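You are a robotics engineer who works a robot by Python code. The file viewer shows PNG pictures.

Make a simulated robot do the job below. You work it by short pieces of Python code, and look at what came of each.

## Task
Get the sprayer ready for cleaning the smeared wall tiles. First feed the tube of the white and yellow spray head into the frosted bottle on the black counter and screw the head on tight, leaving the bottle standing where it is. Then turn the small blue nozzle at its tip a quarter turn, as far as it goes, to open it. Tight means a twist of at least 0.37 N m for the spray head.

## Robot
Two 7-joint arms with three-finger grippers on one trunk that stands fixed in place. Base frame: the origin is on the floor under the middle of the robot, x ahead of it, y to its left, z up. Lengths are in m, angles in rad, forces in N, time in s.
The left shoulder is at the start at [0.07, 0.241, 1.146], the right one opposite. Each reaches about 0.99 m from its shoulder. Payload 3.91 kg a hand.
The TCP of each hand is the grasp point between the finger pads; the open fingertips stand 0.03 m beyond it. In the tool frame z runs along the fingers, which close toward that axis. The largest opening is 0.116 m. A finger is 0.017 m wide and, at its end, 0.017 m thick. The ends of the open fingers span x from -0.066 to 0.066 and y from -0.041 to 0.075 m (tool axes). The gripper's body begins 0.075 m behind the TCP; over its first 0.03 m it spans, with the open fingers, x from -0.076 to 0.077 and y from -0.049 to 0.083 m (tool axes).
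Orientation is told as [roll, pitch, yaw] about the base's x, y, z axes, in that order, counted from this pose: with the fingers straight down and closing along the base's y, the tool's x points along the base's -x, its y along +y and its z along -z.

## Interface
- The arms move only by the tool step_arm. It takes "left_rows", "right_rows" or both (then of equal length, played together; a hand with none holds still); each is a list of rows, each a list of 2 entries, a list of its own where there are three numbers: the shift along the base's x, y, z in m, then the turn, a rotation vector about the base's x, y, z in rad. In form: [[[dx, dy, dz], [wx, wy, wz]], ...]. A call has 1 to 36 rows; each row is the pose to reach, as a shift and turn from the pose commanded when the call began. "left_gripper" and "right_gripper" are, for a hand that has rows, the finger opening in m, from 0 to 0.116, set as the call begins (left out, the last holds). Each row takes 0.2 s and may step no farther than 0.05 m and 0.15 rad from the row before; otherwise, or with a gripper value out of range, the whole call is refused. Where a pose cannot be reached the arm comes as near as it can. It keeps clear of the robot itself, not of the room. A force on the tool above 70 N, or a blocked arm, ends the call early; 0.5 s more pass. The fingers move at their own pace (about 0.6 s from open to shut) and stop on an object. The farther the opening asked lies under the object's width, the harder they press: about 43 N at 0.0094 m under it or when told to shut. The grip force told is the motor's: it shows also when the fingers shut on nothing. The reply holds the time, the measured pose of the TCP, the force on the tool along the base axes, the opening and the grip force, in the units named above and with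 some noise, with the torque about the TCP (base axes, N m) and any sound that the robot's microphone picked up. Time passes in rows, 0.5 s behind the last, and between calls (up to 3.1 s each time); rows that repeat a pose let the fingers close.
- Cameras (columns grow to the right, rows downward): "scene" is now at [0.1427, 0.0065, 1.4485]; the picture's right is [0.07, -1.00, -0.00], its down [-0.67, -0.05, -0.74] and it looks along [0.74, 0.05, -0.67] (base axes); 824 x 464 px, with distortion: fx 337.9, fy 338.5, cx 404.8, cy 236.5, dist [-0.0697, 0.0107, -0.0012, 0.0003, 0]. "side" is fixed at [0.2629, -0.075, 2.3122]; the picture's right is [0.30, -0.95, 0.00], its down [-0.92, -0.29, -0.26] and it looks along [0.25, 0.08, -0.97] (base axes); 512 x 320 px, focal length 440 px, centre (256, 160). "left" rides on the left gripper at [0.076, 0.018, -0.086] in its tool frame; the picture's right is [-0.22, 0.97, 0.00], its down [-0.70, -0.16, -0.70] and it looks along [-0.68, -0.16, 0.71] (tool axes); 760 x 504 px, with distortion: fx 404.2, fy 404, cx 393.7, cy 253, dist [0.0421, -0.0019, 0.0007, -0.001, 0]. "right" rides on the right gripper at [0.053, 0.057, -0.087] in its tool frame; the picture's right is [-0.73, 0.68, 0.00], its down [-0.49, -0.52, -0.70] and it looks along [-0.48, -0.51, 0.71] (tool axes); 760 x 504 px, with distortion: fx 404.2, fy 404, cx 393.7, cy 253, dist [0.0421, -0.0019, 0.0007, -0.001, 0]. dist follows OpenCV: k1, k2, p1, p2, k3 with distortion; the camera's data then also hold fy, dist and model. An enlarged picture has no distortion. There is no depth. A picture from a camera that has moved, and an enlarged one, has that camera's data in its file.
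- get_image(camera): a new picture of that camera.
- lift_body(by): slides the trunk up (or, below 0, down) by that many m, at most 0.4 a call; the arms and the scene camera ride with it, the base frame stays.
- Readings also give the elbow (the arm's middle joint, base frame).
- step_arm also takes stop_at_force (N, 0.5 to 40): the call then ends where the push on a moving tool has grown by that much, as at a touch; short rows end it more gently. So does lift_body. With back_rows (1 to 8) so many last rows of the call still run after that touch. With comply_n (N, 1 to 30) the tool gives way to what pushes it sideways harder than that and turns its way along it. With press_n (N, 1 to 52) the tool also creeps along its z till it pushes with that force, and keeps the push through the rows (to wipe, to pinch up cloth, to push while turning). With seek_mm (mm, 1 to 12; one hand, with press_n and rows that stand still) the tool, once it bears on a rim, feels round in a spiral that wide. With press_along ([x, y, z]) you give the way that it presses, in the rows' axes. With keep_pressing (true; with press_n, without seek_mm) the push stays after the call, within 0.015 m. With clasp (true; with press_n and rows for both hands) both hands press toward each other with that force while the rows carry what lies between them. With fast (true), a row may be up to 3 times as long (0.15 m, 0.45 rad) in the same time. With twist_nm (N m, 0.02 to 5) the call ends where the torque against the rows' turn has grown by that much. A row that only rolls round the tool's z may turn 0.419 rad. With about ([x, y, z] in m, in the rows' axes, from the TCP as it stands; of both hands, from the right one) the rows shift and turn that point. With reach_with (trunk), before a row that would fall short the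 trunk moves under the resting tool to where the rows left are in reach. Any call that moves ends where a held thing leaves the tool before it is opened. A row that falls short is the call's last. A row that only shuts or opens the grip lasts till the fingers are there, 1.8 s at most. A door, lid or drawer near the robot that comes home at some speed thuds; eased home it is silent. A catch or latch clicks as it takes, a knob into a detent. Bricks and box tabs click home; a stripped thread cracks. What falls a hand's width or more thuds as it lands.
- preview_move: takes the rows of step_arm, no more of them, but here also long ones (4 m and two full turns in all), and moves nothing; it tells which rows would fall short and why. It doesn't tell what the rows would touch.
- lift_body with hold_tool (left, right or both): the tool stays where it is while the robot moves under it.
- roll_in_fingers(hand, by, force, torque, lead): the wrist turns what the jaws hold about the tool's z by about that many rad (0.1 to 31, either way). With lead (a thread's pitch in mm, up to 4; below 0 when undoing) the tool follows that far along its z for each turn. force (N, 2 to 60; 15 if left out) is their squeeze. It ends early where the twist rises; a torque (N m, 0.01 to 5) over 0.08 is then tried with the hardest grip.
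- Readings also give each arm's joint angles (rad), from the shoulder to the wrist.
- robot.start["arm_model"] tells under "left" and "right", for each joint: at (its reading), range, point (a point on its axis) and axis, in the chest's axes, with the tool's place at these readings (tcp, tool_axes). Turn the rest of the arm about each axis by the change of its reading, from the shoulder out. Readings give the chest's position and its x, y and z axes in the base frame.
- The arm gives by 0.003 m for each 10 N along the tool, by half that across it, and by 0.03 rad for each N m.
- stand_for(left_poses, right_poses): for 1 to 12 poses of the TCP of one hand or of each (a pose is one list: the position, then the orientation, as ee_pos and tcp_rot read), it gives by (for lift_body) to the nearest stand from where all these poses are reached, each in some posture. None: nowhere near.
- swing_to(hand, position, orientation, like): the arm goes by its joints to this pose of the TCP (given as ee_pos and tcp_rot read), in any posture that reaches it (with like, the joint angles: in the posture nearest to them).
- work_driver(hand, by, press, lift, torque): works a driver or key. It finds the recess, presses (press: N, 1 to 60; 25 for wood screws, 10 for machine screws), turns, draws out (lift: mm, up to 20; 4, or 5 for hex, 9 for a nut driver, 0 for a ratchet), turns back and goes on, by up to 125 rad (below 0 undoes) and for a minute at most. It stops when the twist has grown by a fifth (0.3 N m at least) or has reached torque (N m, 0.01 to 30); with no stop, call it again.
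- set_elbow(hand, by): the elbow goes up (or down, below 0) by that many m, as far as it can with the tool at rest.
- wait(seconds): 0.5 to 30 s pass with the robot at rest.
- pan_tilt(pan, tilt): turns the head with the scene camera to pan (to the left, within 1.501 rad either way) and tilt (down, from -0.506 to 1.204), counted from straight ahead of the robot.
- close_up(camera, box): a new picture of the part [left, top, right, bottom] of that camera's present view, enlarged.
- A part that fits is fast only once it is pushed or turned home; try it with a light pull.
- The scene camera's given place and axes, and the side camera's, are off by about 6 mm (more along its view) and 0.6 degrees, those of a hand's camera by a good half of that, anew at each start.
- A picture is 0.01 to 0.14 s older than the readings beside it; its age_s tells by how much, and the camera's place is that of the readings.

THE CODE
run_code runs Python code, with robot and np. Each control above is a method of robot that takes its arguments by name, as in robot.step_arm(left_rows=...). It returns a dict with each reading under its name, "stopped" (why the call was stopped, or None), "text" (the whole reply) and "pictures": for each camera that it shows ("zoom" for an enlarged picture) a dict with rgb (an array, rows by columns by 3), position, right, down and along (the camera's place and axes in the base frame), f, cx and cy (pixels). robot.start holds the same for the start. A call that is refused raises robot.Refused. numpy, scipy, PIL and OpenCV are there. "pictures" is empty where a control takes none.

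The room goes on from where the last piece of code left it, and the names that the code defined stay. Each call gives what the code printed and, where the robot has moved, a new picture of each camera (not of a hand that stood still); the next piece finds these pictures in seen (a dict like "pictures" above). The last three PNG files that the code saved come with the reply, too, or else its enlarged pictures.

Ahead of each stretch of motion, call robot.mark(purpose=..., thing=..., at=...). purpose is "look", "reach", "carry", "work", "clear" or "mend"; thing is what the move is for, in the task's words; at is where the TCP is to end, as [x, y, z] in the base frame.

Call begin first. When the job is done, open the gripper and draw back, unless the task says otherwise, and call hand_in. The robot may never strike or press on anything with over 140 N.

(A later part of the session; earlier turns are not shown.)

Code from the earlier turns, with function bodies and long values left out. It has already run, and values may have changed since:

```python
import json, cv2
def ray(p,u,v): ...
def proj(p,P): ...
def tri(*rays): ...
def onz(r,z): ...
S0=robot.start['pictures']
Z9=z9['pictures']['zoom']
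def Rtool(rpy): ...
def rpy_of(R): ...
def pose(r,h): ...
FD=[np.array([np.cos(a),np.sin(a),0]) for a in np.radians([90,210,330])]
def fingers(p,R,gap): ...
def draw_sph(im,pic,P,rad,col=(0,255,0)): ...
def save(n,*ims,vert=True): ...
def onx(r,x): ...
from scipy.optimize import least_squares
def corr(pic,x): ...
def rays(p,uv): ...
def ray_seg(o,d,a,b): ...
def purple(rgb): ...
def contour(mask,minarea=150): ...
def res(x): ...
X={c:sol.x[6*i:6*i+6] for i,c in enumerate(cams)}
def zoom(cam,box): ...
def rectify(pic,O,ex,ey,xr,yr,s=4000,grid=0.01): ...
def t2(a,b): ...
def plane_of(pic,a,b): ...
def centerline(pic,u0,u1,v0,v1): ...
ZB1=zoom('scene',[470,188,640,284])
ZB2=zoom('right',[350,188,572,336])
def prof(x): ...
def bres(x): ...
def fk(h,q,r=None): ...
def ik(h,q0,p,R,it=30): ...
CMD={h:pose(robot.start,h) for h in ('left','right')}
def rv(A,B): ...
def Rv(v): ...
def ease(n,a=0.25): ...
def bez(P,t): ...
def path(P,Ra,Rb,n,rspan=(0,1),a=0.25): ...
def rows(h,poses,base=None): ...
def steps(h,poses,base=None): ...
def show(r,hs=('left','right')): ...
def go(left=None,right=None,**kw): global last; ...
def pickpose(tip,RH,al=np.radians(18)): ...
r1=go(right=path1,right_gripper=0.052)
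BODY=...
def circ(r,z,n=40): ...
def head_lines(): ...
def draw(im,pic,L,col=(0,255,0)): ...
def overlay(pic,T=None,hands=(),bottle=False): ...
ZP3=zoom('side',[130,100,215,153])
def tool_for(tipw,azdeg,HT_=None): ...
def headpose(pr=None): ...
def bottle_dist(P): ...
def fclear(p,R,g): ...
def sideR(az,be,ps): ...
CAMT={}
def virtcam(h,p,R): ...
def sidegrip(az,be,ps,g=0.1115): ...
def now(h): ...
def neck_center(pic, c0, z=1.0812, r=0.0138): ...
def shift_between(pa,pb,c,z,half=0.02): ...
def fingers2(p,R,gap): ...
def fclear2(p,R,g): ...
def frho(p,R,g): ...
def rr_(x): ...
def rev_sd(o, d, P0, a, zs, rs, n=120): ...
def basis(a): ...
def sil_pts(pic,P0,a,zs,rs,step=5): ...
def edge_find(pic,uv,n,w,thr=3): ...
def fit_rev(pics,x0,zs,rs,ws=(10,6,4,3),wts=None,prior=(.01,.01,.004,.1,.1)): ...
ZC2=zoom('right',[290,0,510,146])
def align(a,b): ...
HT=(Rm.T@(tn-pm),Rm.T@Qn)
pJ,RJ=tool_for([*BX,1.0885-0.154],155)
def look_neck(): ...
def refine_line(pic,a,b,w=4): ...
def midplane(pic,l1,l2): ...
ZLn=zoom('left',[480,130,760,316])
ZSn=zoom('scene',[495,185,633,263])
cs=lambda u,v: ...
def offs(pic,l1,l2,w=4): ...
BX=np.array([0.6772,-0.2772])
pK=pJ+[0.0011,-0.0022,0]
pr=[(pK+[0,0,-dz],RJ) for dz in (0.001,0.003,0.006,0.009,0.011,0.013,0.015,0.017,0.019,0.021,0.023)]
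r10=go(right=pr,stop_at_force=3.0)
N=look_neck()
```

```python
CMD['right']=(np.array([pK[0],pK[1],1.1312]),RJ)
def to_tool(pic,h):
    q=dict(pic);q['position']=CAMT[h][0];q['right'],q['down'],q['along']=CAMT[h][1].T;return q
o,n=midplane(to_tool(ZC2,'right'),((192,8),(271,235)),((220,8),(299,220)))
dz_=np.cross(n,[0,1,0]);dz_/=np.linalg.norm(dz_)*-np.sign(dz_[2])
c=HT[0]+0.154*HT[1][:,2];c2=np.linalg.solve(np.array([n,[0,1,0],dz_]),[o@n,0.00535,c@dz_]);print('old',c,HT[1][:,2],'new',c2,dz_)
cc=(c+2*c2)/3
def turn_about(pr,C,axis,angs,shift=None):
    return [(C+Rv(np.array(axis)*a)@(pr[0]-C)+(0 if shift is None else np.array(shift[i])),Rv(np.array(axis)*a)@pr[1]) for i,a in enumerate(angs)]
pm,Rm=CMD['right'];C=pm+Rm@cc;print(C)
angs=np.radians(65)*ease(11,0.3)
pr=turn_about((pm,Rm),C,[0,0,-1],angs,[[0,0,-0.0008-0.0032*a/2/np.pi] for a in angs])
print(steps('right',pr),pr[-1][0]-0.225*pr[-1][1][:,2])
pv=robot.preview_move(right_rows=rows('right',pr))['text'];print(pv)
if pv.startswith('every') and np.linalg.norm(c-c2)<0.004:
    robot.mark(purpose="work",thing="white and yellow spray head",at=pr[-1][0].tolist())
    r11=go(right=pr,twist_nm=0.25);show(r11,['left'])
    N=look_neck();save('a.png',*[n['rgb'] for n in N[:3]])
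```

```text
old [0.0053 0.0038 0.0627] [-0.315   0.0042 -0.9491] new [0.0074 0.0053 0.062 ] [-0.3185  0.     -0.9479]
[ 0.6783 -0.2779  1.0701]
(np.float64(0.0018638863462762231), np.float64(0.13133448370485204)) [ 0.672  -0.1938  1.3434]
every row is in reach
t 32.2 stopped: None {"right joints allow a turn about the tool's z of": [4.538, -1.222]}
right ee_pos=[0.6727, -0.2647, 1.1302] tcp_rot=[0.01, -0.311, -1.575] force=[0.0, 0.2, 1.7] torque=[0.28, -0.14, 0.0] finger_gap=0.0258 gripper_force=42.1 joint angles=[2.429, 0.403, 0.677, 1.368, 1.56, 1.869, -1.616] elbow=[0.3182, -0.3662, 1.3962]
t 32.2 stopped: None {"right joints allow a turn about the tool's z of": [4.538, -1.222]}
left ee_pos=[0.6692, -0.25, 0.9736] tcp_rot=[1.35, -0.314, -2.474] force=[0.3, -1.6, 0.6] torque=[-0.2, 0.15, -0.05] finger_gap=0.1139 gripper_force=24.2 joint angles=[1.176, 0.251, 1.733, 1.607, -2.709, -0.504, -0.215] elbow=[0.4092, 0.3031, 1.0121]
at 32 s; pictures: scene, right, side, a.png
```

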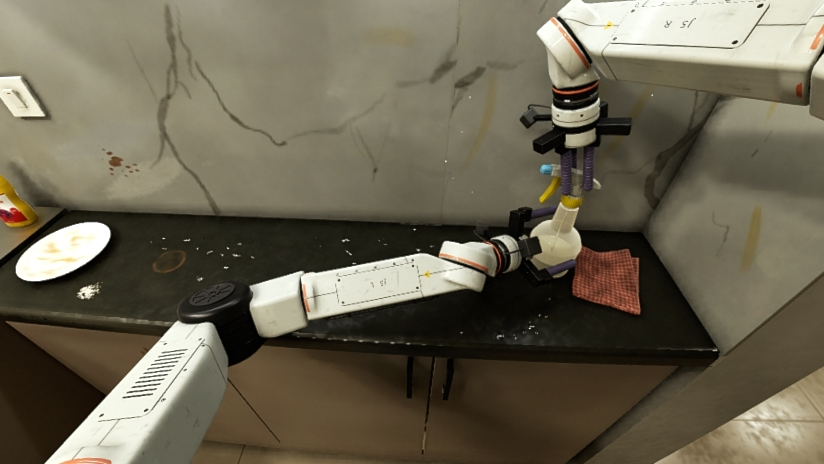

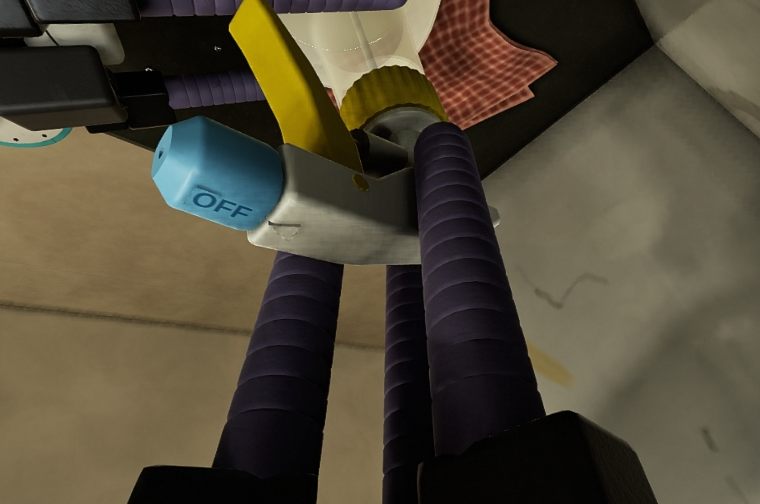

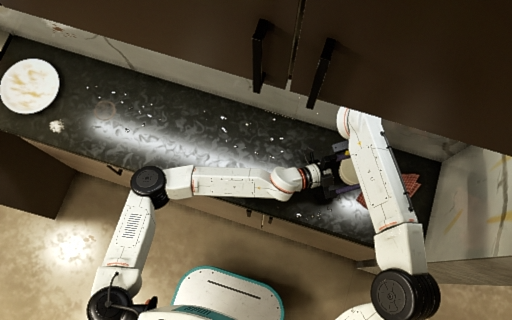

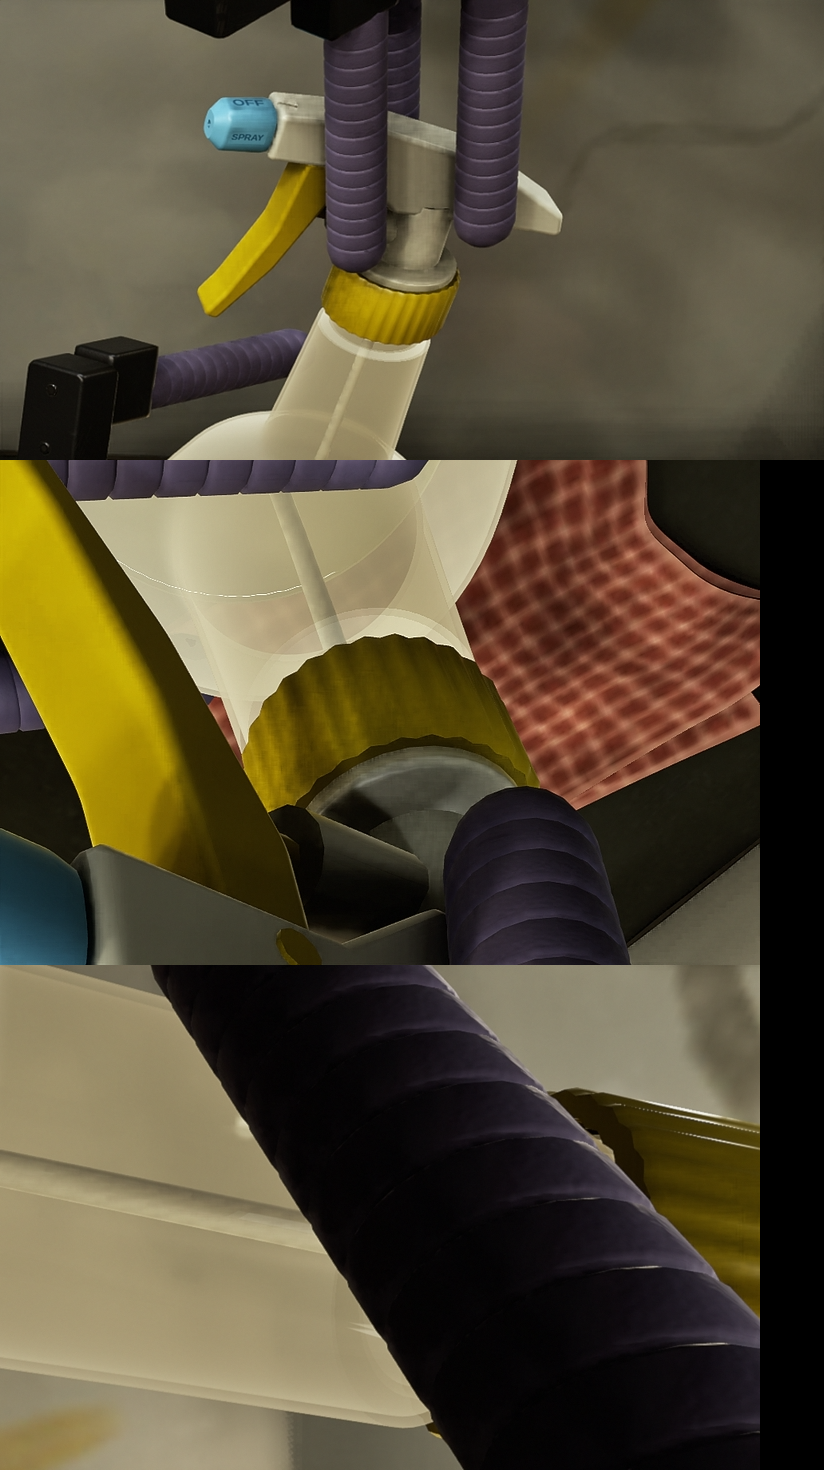

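```python
Sc=corr(S0['scene'],X['scene'])
for z in (0.900,0.903):
    print([onz(ray(ZB1,*uv),z)[:2] for uv in [(5,181),(250,190),(690,209)]],[onz(ray(ZB2,*uv),z)[:2] for uv in [(750,103),(500,270),(140,492)]])
# camera housing: outermost corners seen from above at the pre-grasp pose
pp,Rp=pose(r1,'right');u=np.array([0.053,0.057,0]);u/=np.linalg.norm(u)
def hit(pic,uv,p,R):
    o,d=ray(pic,*uv);o=R.T@(o-p);d=R.T@d;n=np.cross(u,[0,0,1]);P=o-d*(o@n)/(d@n);return round(P@u,4),round(P[2],4)
print([hit(ZP3,uv,pp,Rp) for uv in [(380,42),(412,15),(443,38),(447,60),(412,80)]])
def box_lines(c,A,h):
    L=[]
    for i in range(3):
        for s1 in (-1,1):
            for s2 in (-1,1):
                e=np.zeros((2,3));e[:,i]=(-1,1);e[:,(i+1)%3]=s1;e[:,(i+2)%3]=s2;L.append((e*h)@A.T+c)
    return L
A=CAMT['right'][1];hb=np.array([0.014,0.014,0.012]);cb=CAMT['right'][0]-A[:,2]*0.012
BL=box_lines(cb,A,hb);print('max radius',max(np.linalg.norm(l[:,:2],axis=1).max() for l in BL))
ims=[]
for pic,(p,R) in [(ZP3,(pp,Rp)),(corr(Z9,X['scene']),pose(robot.start,'right'))]:
    im=np.ascontiguousarray(pic['rgb']).copy();draw(im,pic,[l@R.T+p for l in BL]);ims.append(im)
save('a.png',*ims)
```

```text
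[array([ 0.8023, -0.1196]), array([ 0.8032, -0.2509]), array([ 0.8023, -0.4813])] [array([ 0.7986, -0.1601]), array([ 0.8038, -0.2932]), array([ 0.8019, -0.5405])]
[array([ 0.7987, -0.119 ]), array([ 0.7995, -0.2495]), array([ 0.7986, -0.4786])] [array([ 0.7957, -0.1594]), array([ 0.8009, -0.2916]), array([ 0.7989, -0.5373])]
[(np.float64(0.0874), np.float64(-0.0751)), (np.float64(0.1024), np.float64(-0.0987)), (np.float64(0.0919), np.float64(-0.1164)), (np.float64(0.0809), np.float64(-0.1169)), (np.float64(0.0691), np.float64(-0.0923))]
max radius 0.10530548833755866
at 32 s; pictures: a.png
```

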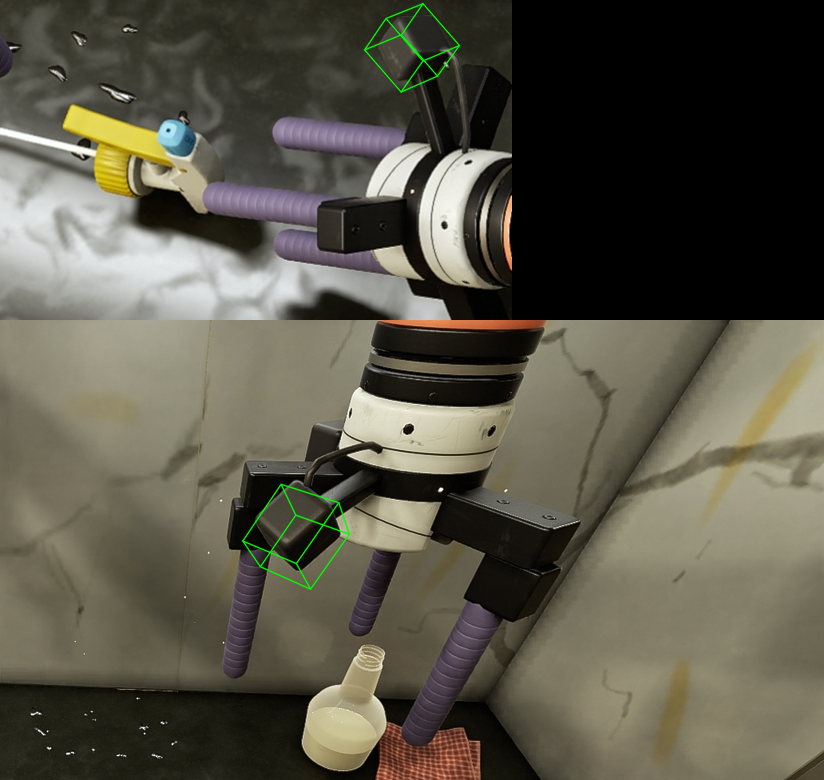

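```python
AXY=np.array([0.6778,-0.2773])
def top_pose(az,thn,z):
    # az: nozzle azimuth in the room, thn: nozzle azimuth in the tool frame (multiple of 60)
    R=Rtool([0,0,np.radians(az+thn-180)]);s=[d for d,a in zip(FD,(90,210,330)) if (a-thn)%180==90][0]
    return np.r_[AXY,z]-R@s*0.00535,R
pm,Rm=CMD['right'];pU,RU=top_pose(89.8,60,1.1262);_,RU0=top_pose(89.8,0,1.1262)
pr=[]
e1=np.r_[ease(8,0.4),np.ones(4)];e2=np.r_[np.zeros(2),ease(10,0.25)]
for a,b in zip(e1,e2): pr.append((pm+(pU-pm)*a,Rv([0,0,np.radians(60)*b])@Rv(rv(RU0,Rm)*a)@Rm))
print(steps('right',pr),np.degrees(np.radians(60)*e2))
pv=robot.preview_move(right_rows=rows('right',pr))['text'];print(pv)
if pv.startswith('every') and steps('right',pr)[1]<0.15:
    robot.mark(purpose="reach",thing="white and yellow spray head",at=pU.tolist())
    r12=go(right=pr,right_gripper=0.106);show(r12,['left']);print(pU,rpy_of(RU))
    TH=(np.r_[BX,1.130-0.2172],Rv([0,0,np.radians(89.8)]))
    N=look_neck();save('a.png',overlay(N[0],TH),overlay(corr(robot.get_image(camera='right')['pictures']['right'],X['right']),TH),N[2]['rgb'])
```

```text
(np.float64(0.0029005830032356804), np.float64(0.13804411453530116)) [ 0.      0.      2.2512  8.1449 15.4299 22.715  30.     37.285  44.5701 51.8551 57.7488 60.    ]
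every row is in reach
t 34.9 stopped: None {"right joints allow a turn about the tool's z of": [6.109, -0.175]}
right ee_pos=[0.6828, -0.2773, 1.1261] tcp_rot=[-0.003, 0.004, -0.526] force=[0.4, -0.3, 0.3] torque=[0.0, 0.02, -0.01] finger_gap=0.1061 gripper_force=0.0 joint angles=[2.349, 0.579, 0.805, 1.304, 1.667, 1.834, -2.742] elbow=[0.3145, -0.4237, 1.3568]
t 34.9 stopped: None {"right joints allow a turn about the tool's z of": [6.109, -0.175]}
left ee_pos=[0.6692, -0.25, 0.9736] tcp_rot=[1.348, -0.312, -2.471] force=[-0.3, 0.3, -0.2] torque=[-0.01, 0.14, -0.01] finger_gap=0.1139 gripper_force=23.6 joint angles=[1.18, 0.251, 1.731, 1.607, -2.704, -0.51, -0.215] elbow=[0.4097, 0.3034, 1.0119]
[ 0.6831 -0.2773  1.1262] [ 0.      0.     -0.5271]
at 35 s; pictures: scene, right, side, a.png
```

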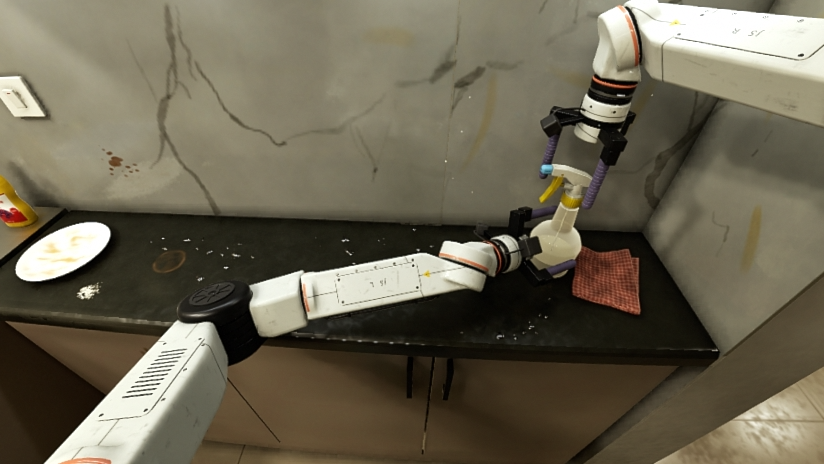

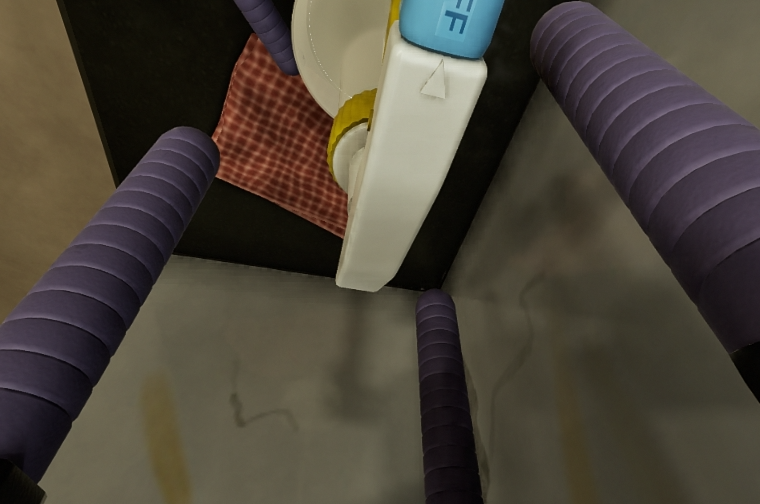

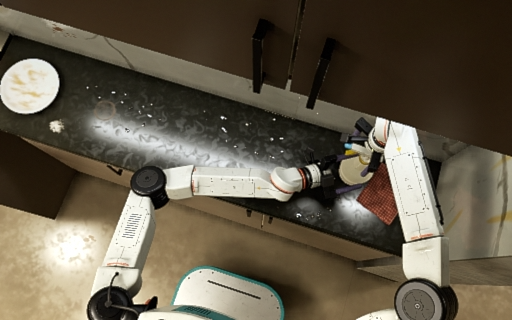

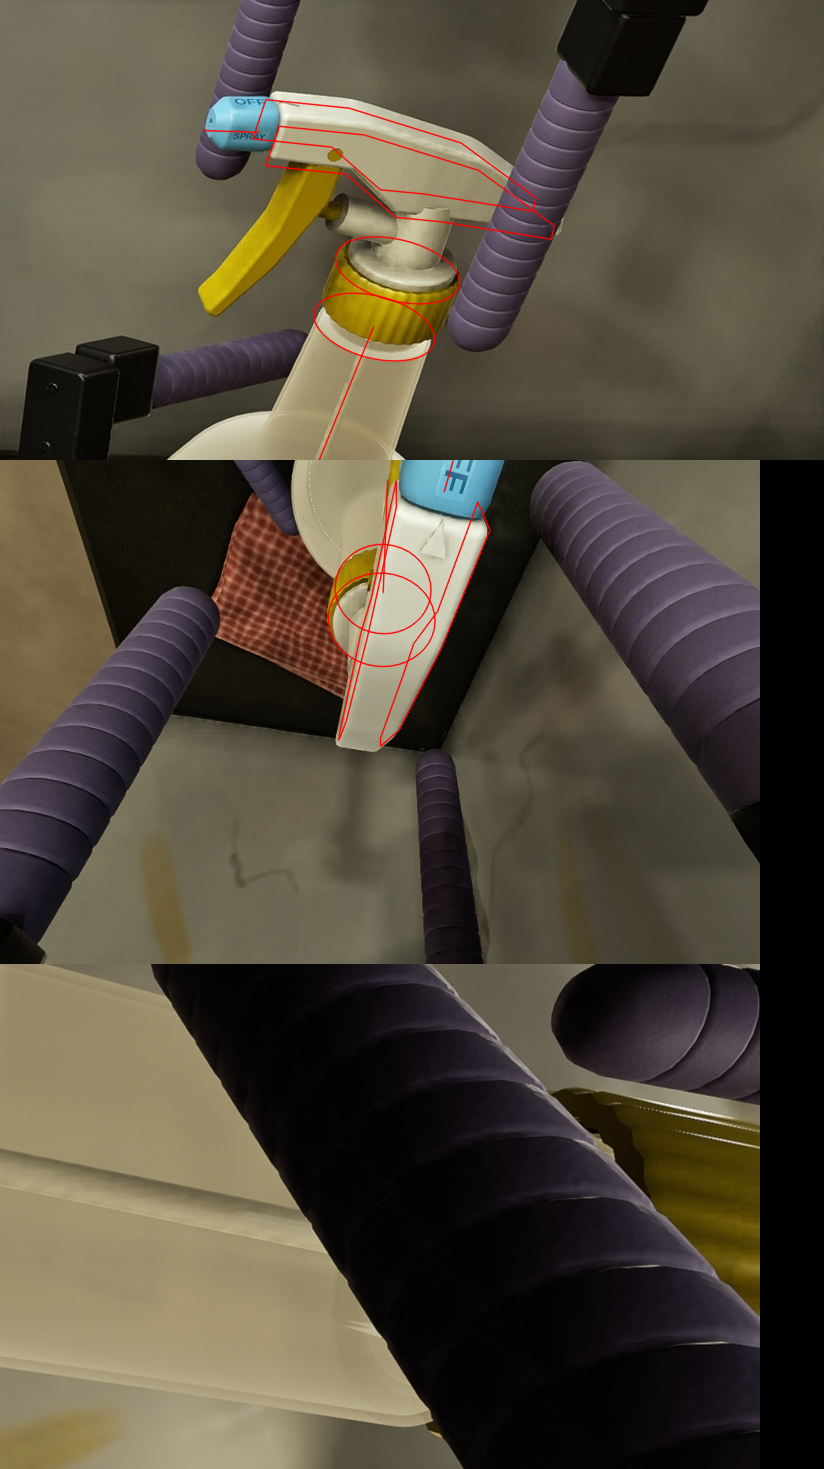

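```python
AXY=np.array([0.6776,-0.2779]);pU,RU=top_pose(89.8,60,1.1268)
r13=go(right=[(pU,RU)]*2,right_gripper=0.012);show(r13,['left'])
def stroke(total,n,a=0.12,pre=0.0):
    angs=np.radians(total)*ease(n,a)
    return turn_about(CMD['right'],np.r_[AXY,1.07],[0,0,-1],angs,[[0,0,-pre-0.0032*x/2/np.pi] for x in angs])
if r13['right_gripper_force']>35 and abs(r13['right_finger_gap']-0.026)<0.002 and np.linalg.norm(r13['right_force'])<6:
    pr=stroke(320,36,pre=0.0005)
    robot.mark(purpose="work",thing="white and yellow spray head",at=pr[-1][0].tolist())
    try: r14=go(right=pr,twist_nm=0.18)
    except robot.Refused as ex:
        print('refused',ex);pr=stroke(290,36,a=0.07,pre=0.0005);print(steps('right',pr));r14=go(right=pr,twist_nm=0.18)
    show(r14,['left'])
N=look_neck();save('a.png',*[n['rgb'] for n in N[:3]])
```

```text
t 36.0 stopped: None {"right joints allow a turn about the tool's z of": [6.109, -0.175]}
right ee_pos=[0.6828, -0.279, 1.1274] tcp_rot=[0.002, 0.008, -0.529] force=[1.1, 0.0, 0.6] torque=[-0.03, 0.16, 0.05] finger_gap=0.027 gripper_force=42.9 joint angles=[2.351, 0.581, 0.805, 1.302, 1.669, 1.838, -2.744] elbow=[0.3193, -0.4256, 1.3563]
t 36.0 stopped: None {"right joints allow a turn about the tool's z of": [6.109, -0.175]}
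left ee_pos=[0.668, -0.249, 0.9756] tcp_rot=[1.349, -0.309, -2.474] force=[-1.5, -0.1, -0.2] torque=[-0.01, 0.04, -0.02] finger_gap=0.1139 gripper_force=23.6 joint angles=[1.18, 0.253, 1.731, 1.609, -2.707, -0.508, -0.216] elbow=[0.4112, 0.3004, 1.0105]
t 43.6 stopped: None {"right joints allow a turn about the tool's z of": [0.175, -5.76]}
right ee_pos=[0.6815, -0.2747, 1.1234] tcp_rot=[-0.006, 0.004, 0.166] force=[1.2, -1.0, 1.3] torque=[-0.13, 0.03, 0.06] finger_gap=0.0269 gripper_force=42.5 joint angles=[2.482, 0.422, 0.496, 1.314, 2.007, 1.656, 2.806] elbow=[0.305, -0.3775, 1.3991]
t 43.6 stopped: None {"right joints allow a turn about the tool's z of": [0.175, -5.76]}
left ee_pos=[0.668, -0.2485, 0.975] tcp_rot=[1.351, -0.309, -2.475] force=[-1.9, 2.2, 2.2] torque=[-0.14, -0.06, -0.07] finger_gap=0.1137 gripper_force=23.5 joint angles=[1.176, 0.253, 1.733, 1.609, -2.712, -0.503, -0.216] elbow=[0.413, 0.302, 1.0081]
at 44 s; pictures: scene, right, side, a.png
```

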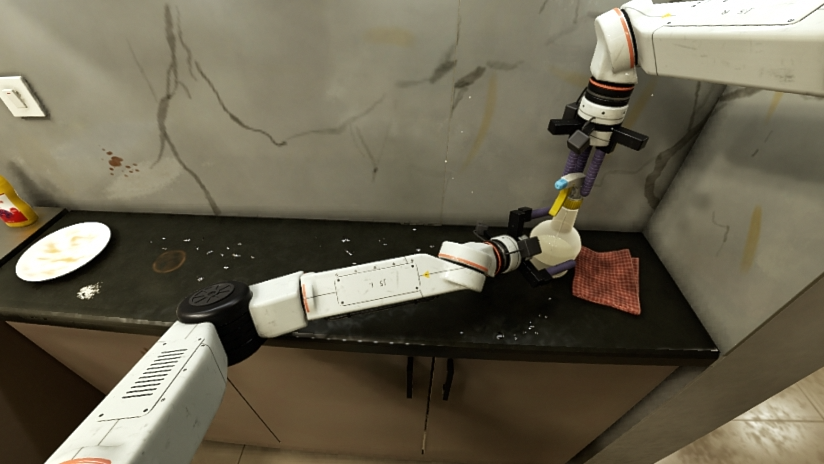

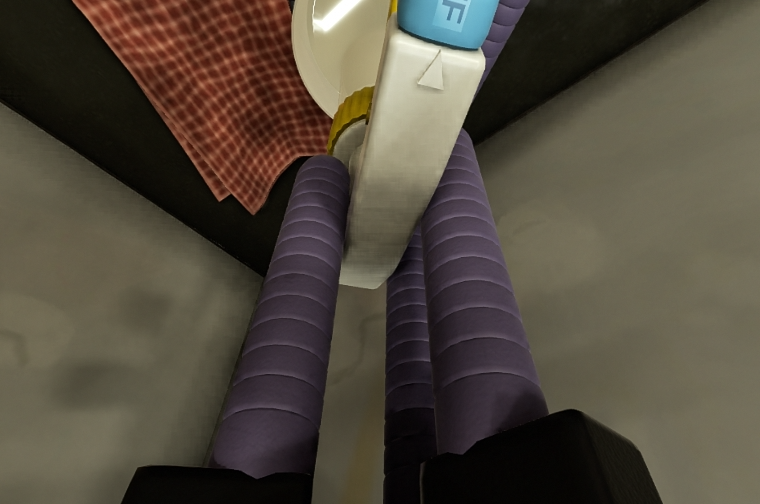

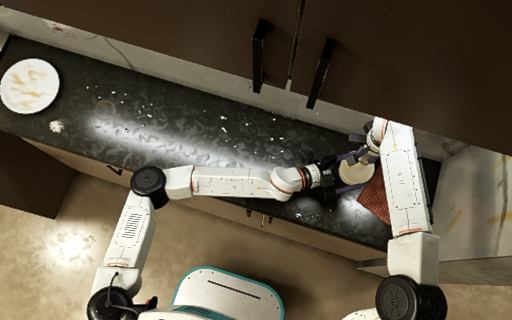

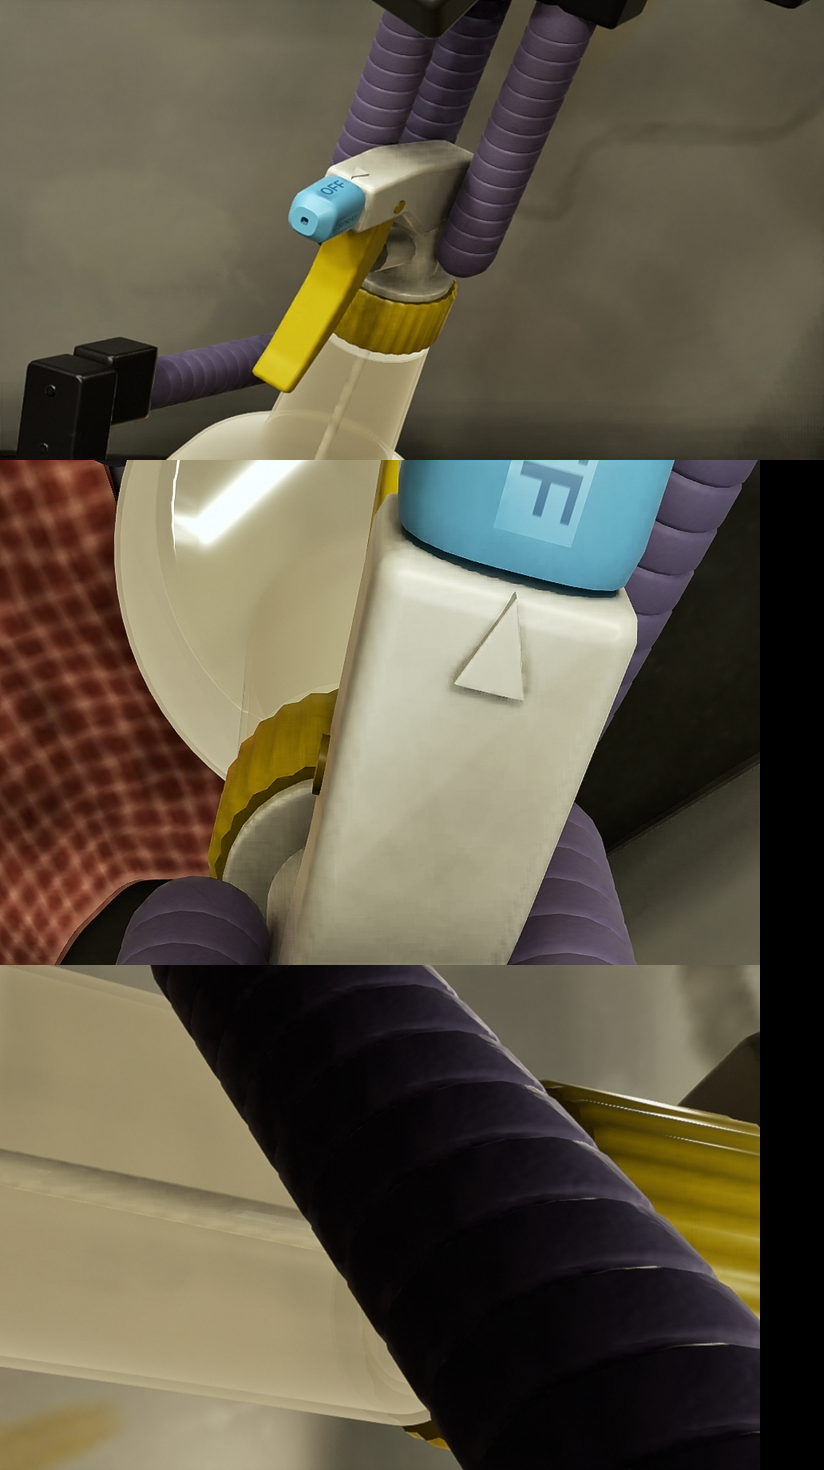

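```python
pm,Rm=CMD['right'];az=180+np.degrees(0.166)-60;print(az)
pV,RV=top_pose(az,300,1.1238)
lift=np.r_[0,0.06*ease(5,0.45),np.full(8,0.06),0.06*(1-ease(7,0.45))]
rot=np.r_[0,0,0,0,0.03,0.03+(np.radians(240)-0.03)*ease(13,0.2)];rot=np.r_[rot,np.full(len(lift)-len(rot),rot[-1])]
Rs=Rv([0,0,-np.radians(240)])@RV
pr=[(pm+(pV-pm)*b/rot[-1]+[0,0,l],Rv([0,0,b])@(Rs if i>2 else Rm)) for i,(l,b) in enumerate(zip(lift,rot))]
print(np.c_[lift,np.degrees(rot)].T,steps('right',pr))
# clearance of the fingers from the head along the way
HPTS=np.array([(x,y,z) for (x0,z0),(x1,z1) in zip(np.r_[BODY[:5],[[0.076,0.232]]][:-1],np.r_[BODY[:5],[[0.076,0.232]]][1:]) for x,z in np.linspace((x0,z0),(x1,z1),12) for y in (-0.008,0,0.008)])
def hclear(p,R,g,az,z0):
    P=HPTS@Rv([0,0,np.radians(az)]).T+np.r_[AXY,z0]
    return min(np.linalg.norm(np.linspace(a,b,40)[:,None]-P,axis=2).min() for a,b in fingers(p,R,g))-0.0085
print(np.array([hclear(p,R,0.07,az,0.9124) for p,R in pr]))
print(robot.preview_move(right_rows=rows('right',pr))['text'])
```

```text
129.51109939917166
[[  0.       0.006    0.0212   0.0388   0.054    0.06     0.06     0.06     0.06     0.06     0.06     0.06     0.06     0.06     0.0569   0.0483
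    0.0363   0.0237   0.0117   0.0031   0.    ]
 [  0.       0.       0.       0.       1.7189   8.0677  24.8665  46.168   67.5084  88.8488 110.1892 131.5296 152.8701 174.2105 195.5509 216.8523
  233.6512 240.     240.     240.     240.    ]] (np.float64(0.01756393443415938), np.float64(0.37246040997620755))
[0.0104 0.0104 0.0104 0.0106 0.0142 0.0154 0.0111 0.0112 0.0157 0.024  0.0239 0.0143 0.0115 0.012  0.0165 0.0209 0.0147 0.0106 0.0106 0.0106 0.0106]
right hand would fall short: row 15, 16, 17, 18, 19, 20, 21 (row 15: joint 5, 7 at its end (1 is at the shoulder); short by 0.002 m and 2.129 rad; another posture of the arm reaches the last pose; with reach_with the robot looks for a place from which the rows are in reach)
at 44 s; pictures: scene, side
```

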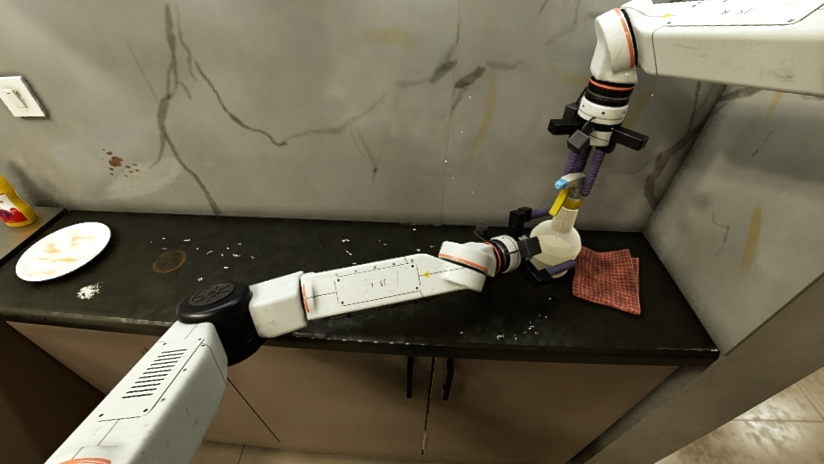

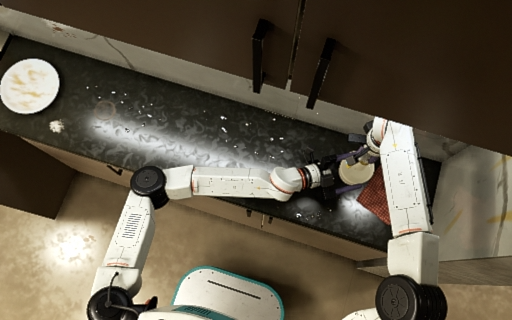

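```python
def rows(h,poses,base=None):
    p0,Q0=base or CMD[h];out=[];prev=np.zeros(3)
    for p,R in poses:
        w=rv(R,Q0);n=np.linalg.norm(w)
        if n>1e-6: w=min([w,w-w/n*2*np.pi],key=lambda v:np.linalg.norm(v-prev))
        prev=w;out.append([(p-p0).tolist(),w.tolist()])
    return out
pv=robot.preview_move(right_rows=rows('right',pr))['text'];print(pv)
if pv.startswith('every'):
    robot.mark(purpose="reach",thing="white and yellow spray head",at=pV.tolist())
    try:
        r15=go(right=pr,right_gripper=0.07);show(r15,['left']);print(pV,rpy_of(RV))
        TH=(np.r_[AXY,0.9124],Rv([0,0,np.radians(az)]))
        N=look_neck();save('a.png',overlay(N[0],TH),overlay(corr(robot.get_image(camera='right')['pictures']['right'],X['right']),TH),N[2]['rgb'])
    except robot.Refused as ex: print(ex)
```

```text
every row is in reach
row 15 steps farther than a row can; nothing moved
at 44 s; pictures: scene, side
```

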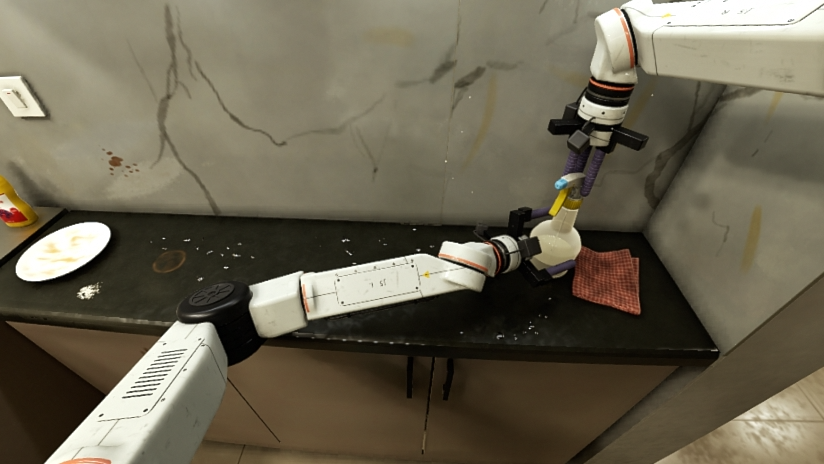

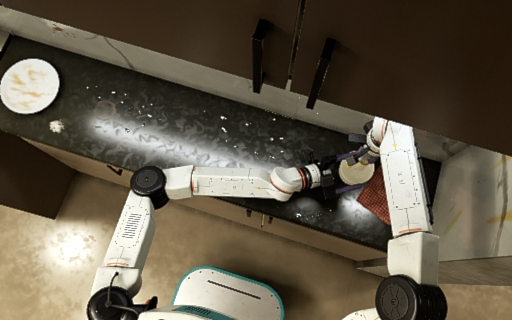

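```python
dr=np.r_[0,0,0,0,0.04,0.14,0.28,np.full(8,0.39),0.27,0.145,0.11,0.06,0.02,0,0,0];dr*=np.radians(240)/dr.sum();rot=np.cumsum(dr)
lift=np.r_[0,0.06*ease(5,0.45),np.full(10,0.06),0.06*(1-ease(7,0.45))]
pr=[(pm+(pV-pm)*b/rot[-1]+[0,0,l],Rv([0,0,b])@(Rs if i>2 else Rm)) for i,(l,b) in enumerate(zip(lift,rot))]
cl=np.array([hclear(p,R,0.07,az,0.9124) for p,R in pr]);print(len(lift),len(rot),cl.min())
pv=robot.preview_move(right_rows=rows('right',pr))['text'];print(pv)
if pv.startswith('every') and cl.min()>0.007:
    try:
        r15=go(right=pr,right_gripper=0.07);show(r15,['left']);print(pV,rpy_of(RV))
        TH=(np.r_[AXY,0.9124],Rv([0,0,np.radians(az)]))
        N=look_neck();save('a.png',overlay(N[0],TH),overlay(corr(robot.get_image(camera='right')['pictures']['right'],X['right']),TH),N[2]['rgb'])
    except robot.Refused as ex: print(ex)
```

```text
23 23 0.010423339510687833
every row is in reach
t 49.4 stopped: None {"right joints allow a turn about the tool's z of": [4.363, -1.571]}
right ee_pos=[0.6807, -0.2751, 1.1243] tcp_rot=[-0.001, 0.0, -1.937] force=[0.6, 0.3, -0.8] torque=[-0.02, 0.03, 0.0] finger_gap=0.069 gripper_force=0.0 joint angles=[2.361, 0.574, 0.785, 1.316, 1.689, 1.813, -1.319] elbow=[0.314, -0.4236, 1.3575]
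t 49.4 stopped: None {"right joints allow a turn about the tool's z of": [4.363, -1.571]}
left ee_pos=[0.6682, -0.249, 0.9749] tcp_rot=[1.347, -0.31, -2.471] force=[0.6, 0.4, 1.0] torque=[-0.03, 0.08, 0.0] finger_gap=0.1137 gripper_force=23.3 joint angles=[1.18, 0.253, 1.73, 1.609, -2.704, -0.508, -0.215] elbow=[0.4117, 0.3036, 1.0128]
[ 0.6817 -0.2745  1.1238] [ 0.      0.     -1.9284]
at 49 s; pictures: scene, right, side, a.png
```

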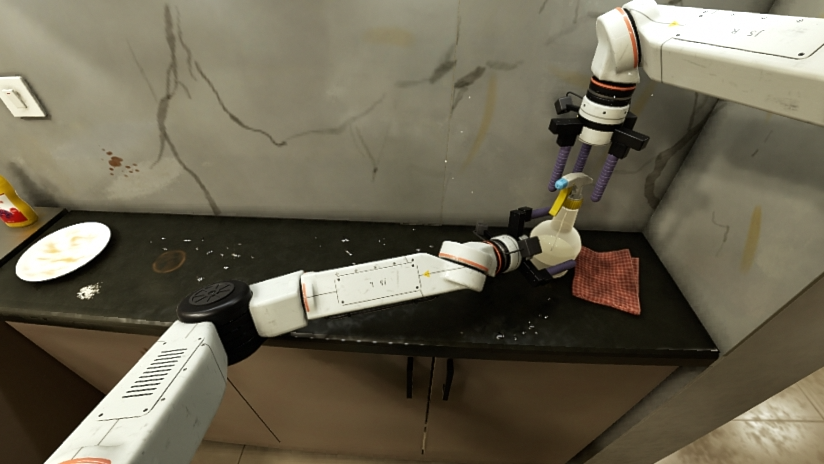

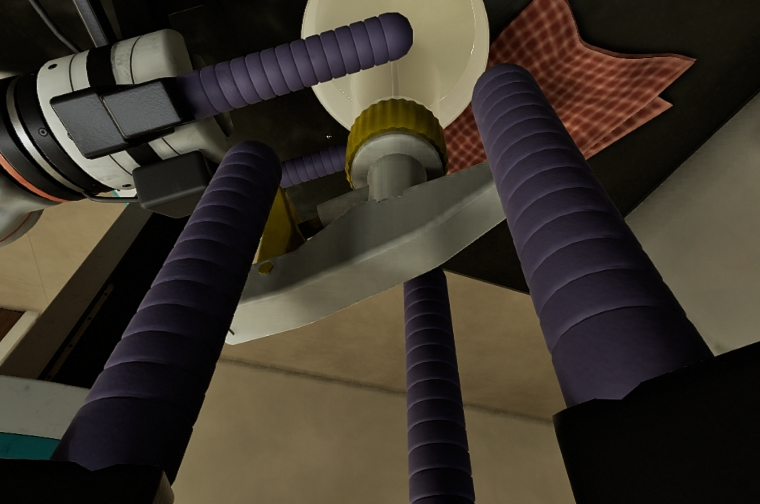

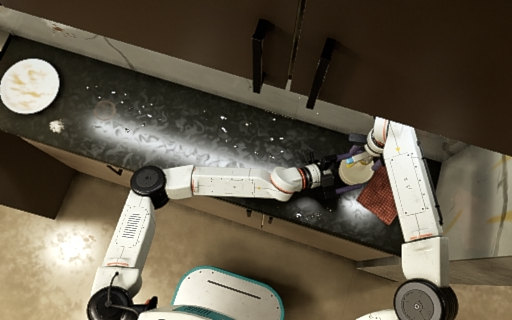

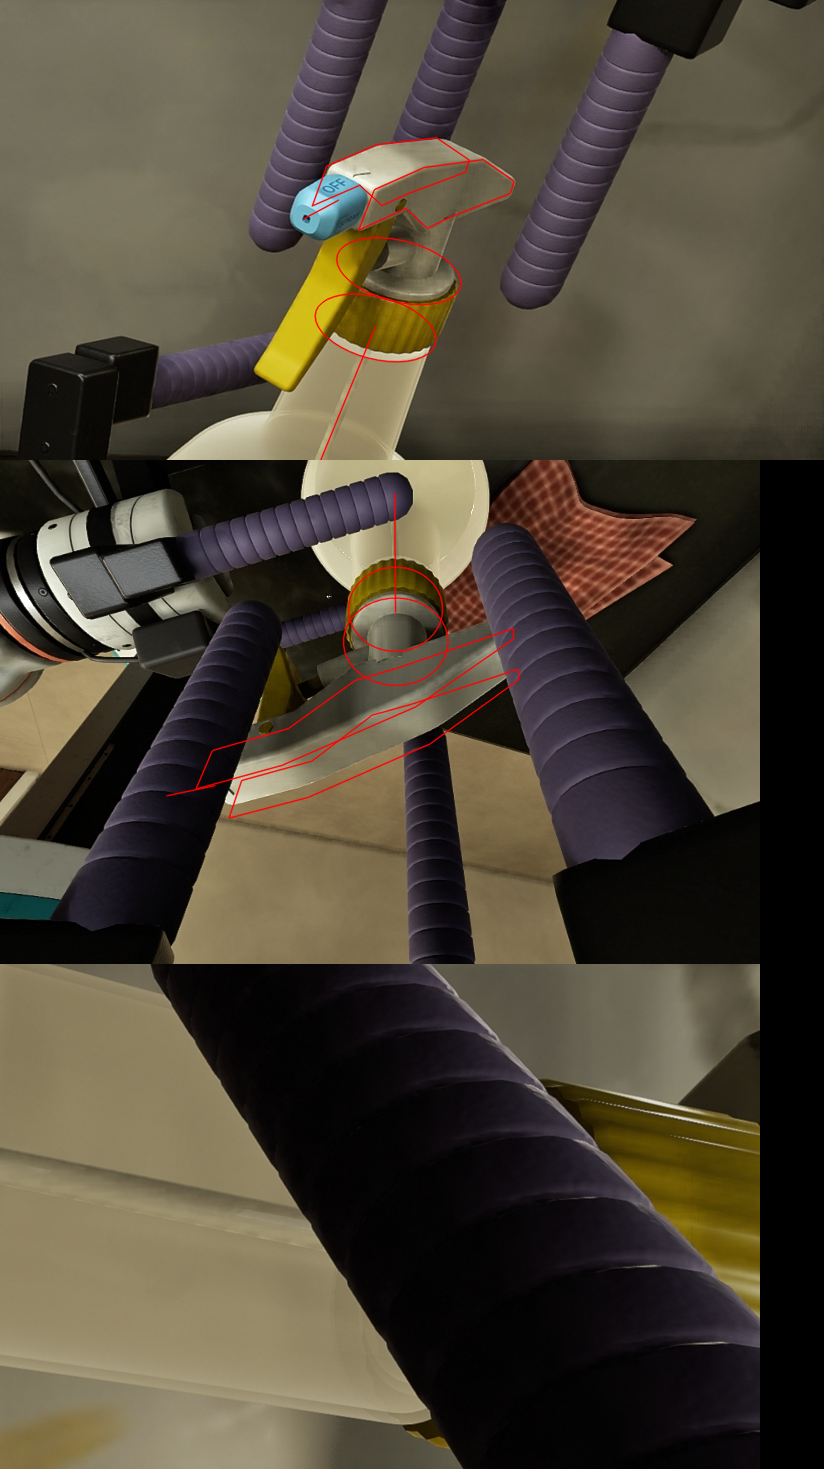

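```python
AXY=AXY+[0.0009,0.0002];pV,RV=top_pose(az+0.3,300,1.1238)
r16=go(right=[(pV,RV)],left=[CMD['left']],right_gripper=0.012,left_gripper=0.105)
if r16['right_gripper_force']>35 and r16['left_gripper_force']>28 and np.linalg.norm(r16['right_force'])<6:
    pr=stroke(232,36,a=0.1,pre=0.0012)
    robot.mark(purpose="work",thing="white and yellow spray head",at=pr[-1][0].tolist())
    r17=go(right=pr,twist_nm=0.18);show(r17,['left'])
N=look_neck();save('a.png',*[n['rgb'] for n in N[:3]])
```

```text
t 50.6 stopped: None {"left joints allow a turn about the tool's z of": [2.967, -2.618], "right joints allow a turn about the tool's z of": [4.363, -1.571]}
left ee_pos=[0.6697, -0.2466, 0.9754] tcp_rot=[1.353, -0.305, -2.473] force=[-0.1, 1.2, -0.2] torque=[-0.13, -0.05, 0.02] finger_gap=0.1137 gripper_force=41.5 joint angles=[1.175, 0.255, 1.735, 1.611, -2.717, -0.506, -0.216] elbow=[0.4099, 0.3028, 1.0092]
right ee_pos=[0.6832, -0.2753, 1.124] tcp_rot=[-0.003, -0.003, -1.928] force=[-0.6, -0.5, 0.0] torque=[-0.11, 0.13, 0.05] finger_gap=0.027 gripper_force=42.9 joint angles=[2.36, 0.569, 0.785, 1.312, 1.688, 1.819, -1.33] elbow=[0.3129, -0.421, 1.3587]
t 52.8 stopped: stopped in row 10 (right hand): the torque grew by the amount asked; the commanded pose is now the measured one {"right joints allow a turn about the tool's z of": [3.665, -2.443], 'stopped in row 10 (right hand)': 'the torque grew by the amount asked; the commanded pose is now the measured one'}
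right ee_pos=[0.6848, -0.279, 1.1224] tcp_rot=[-0.01, -0.008, -2.721] force=[0.1, -0.2, 1.2] torque=[0.09, 0.03, -0.34] finger_gap=0.027 gripper_force=42.3 joint angles=[2.367, 0.557, 0.749, 1.295, 1.73, 1.805, -0.56] elbow=[0.3139, -0.4169, 1.3642]
t 52.8 stopped: stopped in row 10 (right hand): the torque grew by the amount asked; the commanded pose is now the measured one {"right joints allow a turn about the tool's z of": [3.665, -2.443], 'stopped in row 10 (right hand)': 'the torque grew by the amount asked; the commanded pose is now the measured one'}
left ee_pos=[0.6685, -0.2497, 0.9748] tcp_rot=[1.352, -0.314, -2.466] force=[0.8, 0.5, 0.6] torque=[-0.04, 0.06, 0.26] finger_gap=0.1137 gripper_force=41.2 joint angles=[1.169, 0.25, 1.74, 1.609, -2.717, -0.513, -0.211] elbow=[0.4081, 0.3017, 1.008]
at 53 s; pictures: scene, right, side, a.png
```

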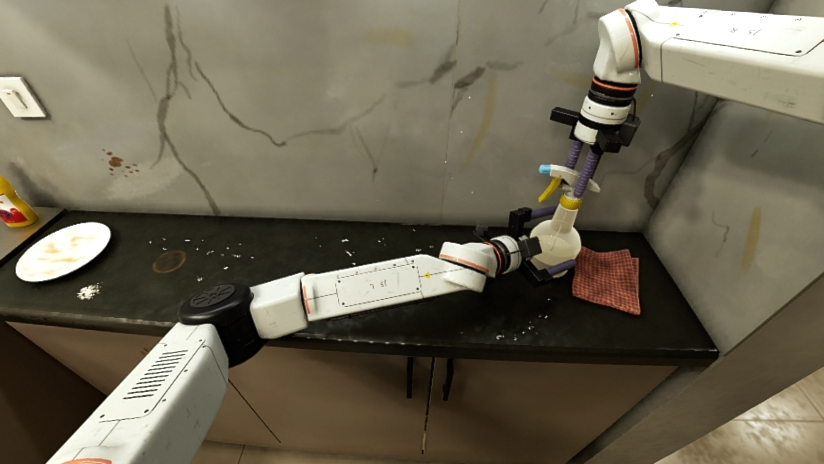

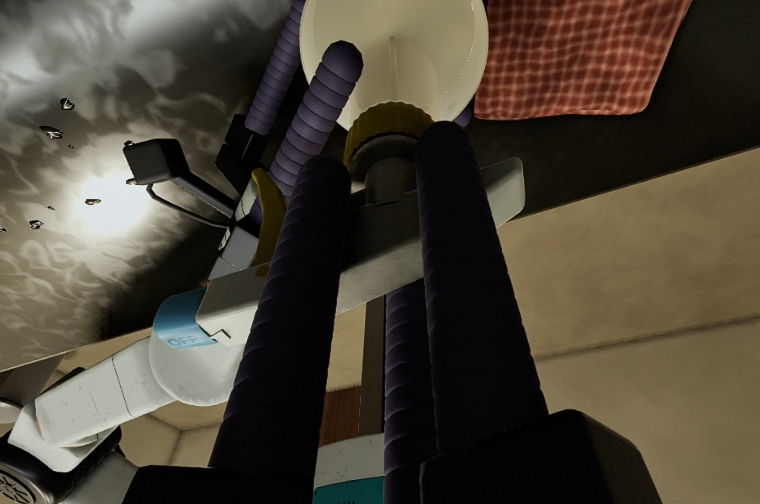

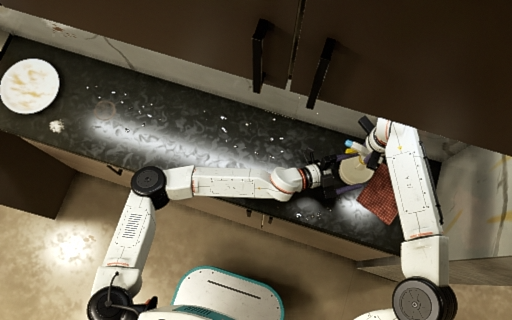

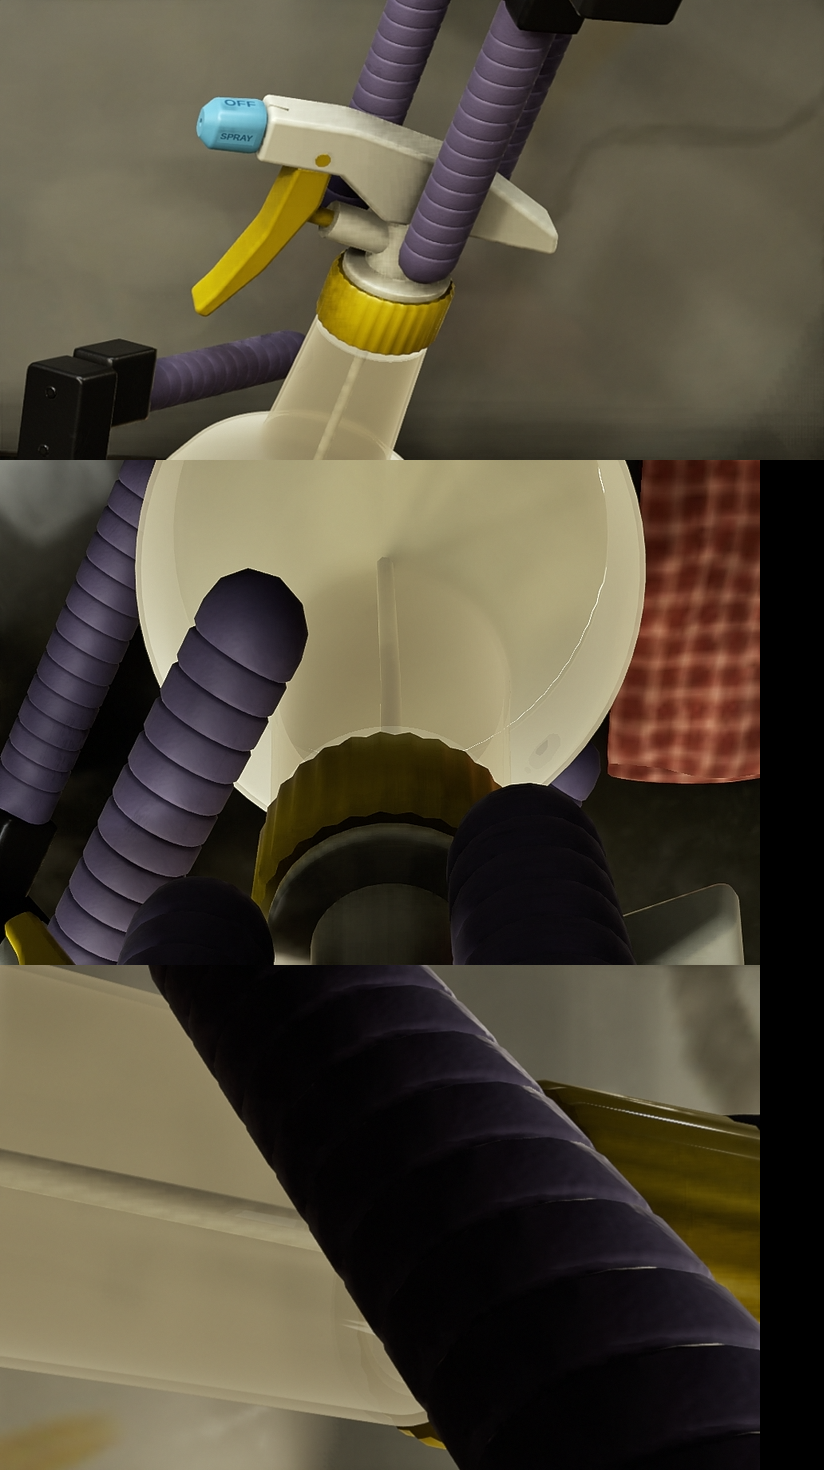

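```python
def tighten(a,n=4):
    angs=np.r_[a*ease(n,0.3),a]
    pr=turn_about(CMD['right'],np.r_[AXY,1.07],[0,0,-1],angs,[[0,0,-0.0032*x/2/np.pi] for x in angs])
    r=go(right=pr);show(r,['left']);return r
robot.mark(purpose="work",thing="white and yellow spray head",at=CMD['right'][0].tolist())
r18=tighten(0.07)
```

```text
t 54.2 stopped: None {"right joints allow a turn about the tool's z of": [3.491, -2.443]}
right ee_pos=[0.6843, -0.2792, 1.1224] tcp_rot=[-0.011, -0.009, -2.771] force=[0.8, -1.0, 1.7] torque=[0.0, 0.03, 0.39] finger_gap=0.027 gripper_force=43.2 joint angles=[2.368, 0.557, 0.745, 1.297, 1.73, 1.806, -0.511] elbow=[0.3139, -0.4169, 1.3642]
t 54.2 stopped: None {"right joints allow a turn about the tool's z of": [3.491, -2.443]}
left ee_pos=[0.6684, -0.2498, 0.9747] tcp_rot=[1.351, -0.318, -2.488] force=[0.0, -0.5, 0.5] torque=[-0.11, 0.05, -0.32] finger_gap=0.1137 gripper_force=41.6 joint angles=[1.185, 0.257, 1.724, 1.602, -2.702, -0.478, -0.225] elbow=[0.412, 0.3032, 1.0146]
at 54 s; pictures: scene, side
```

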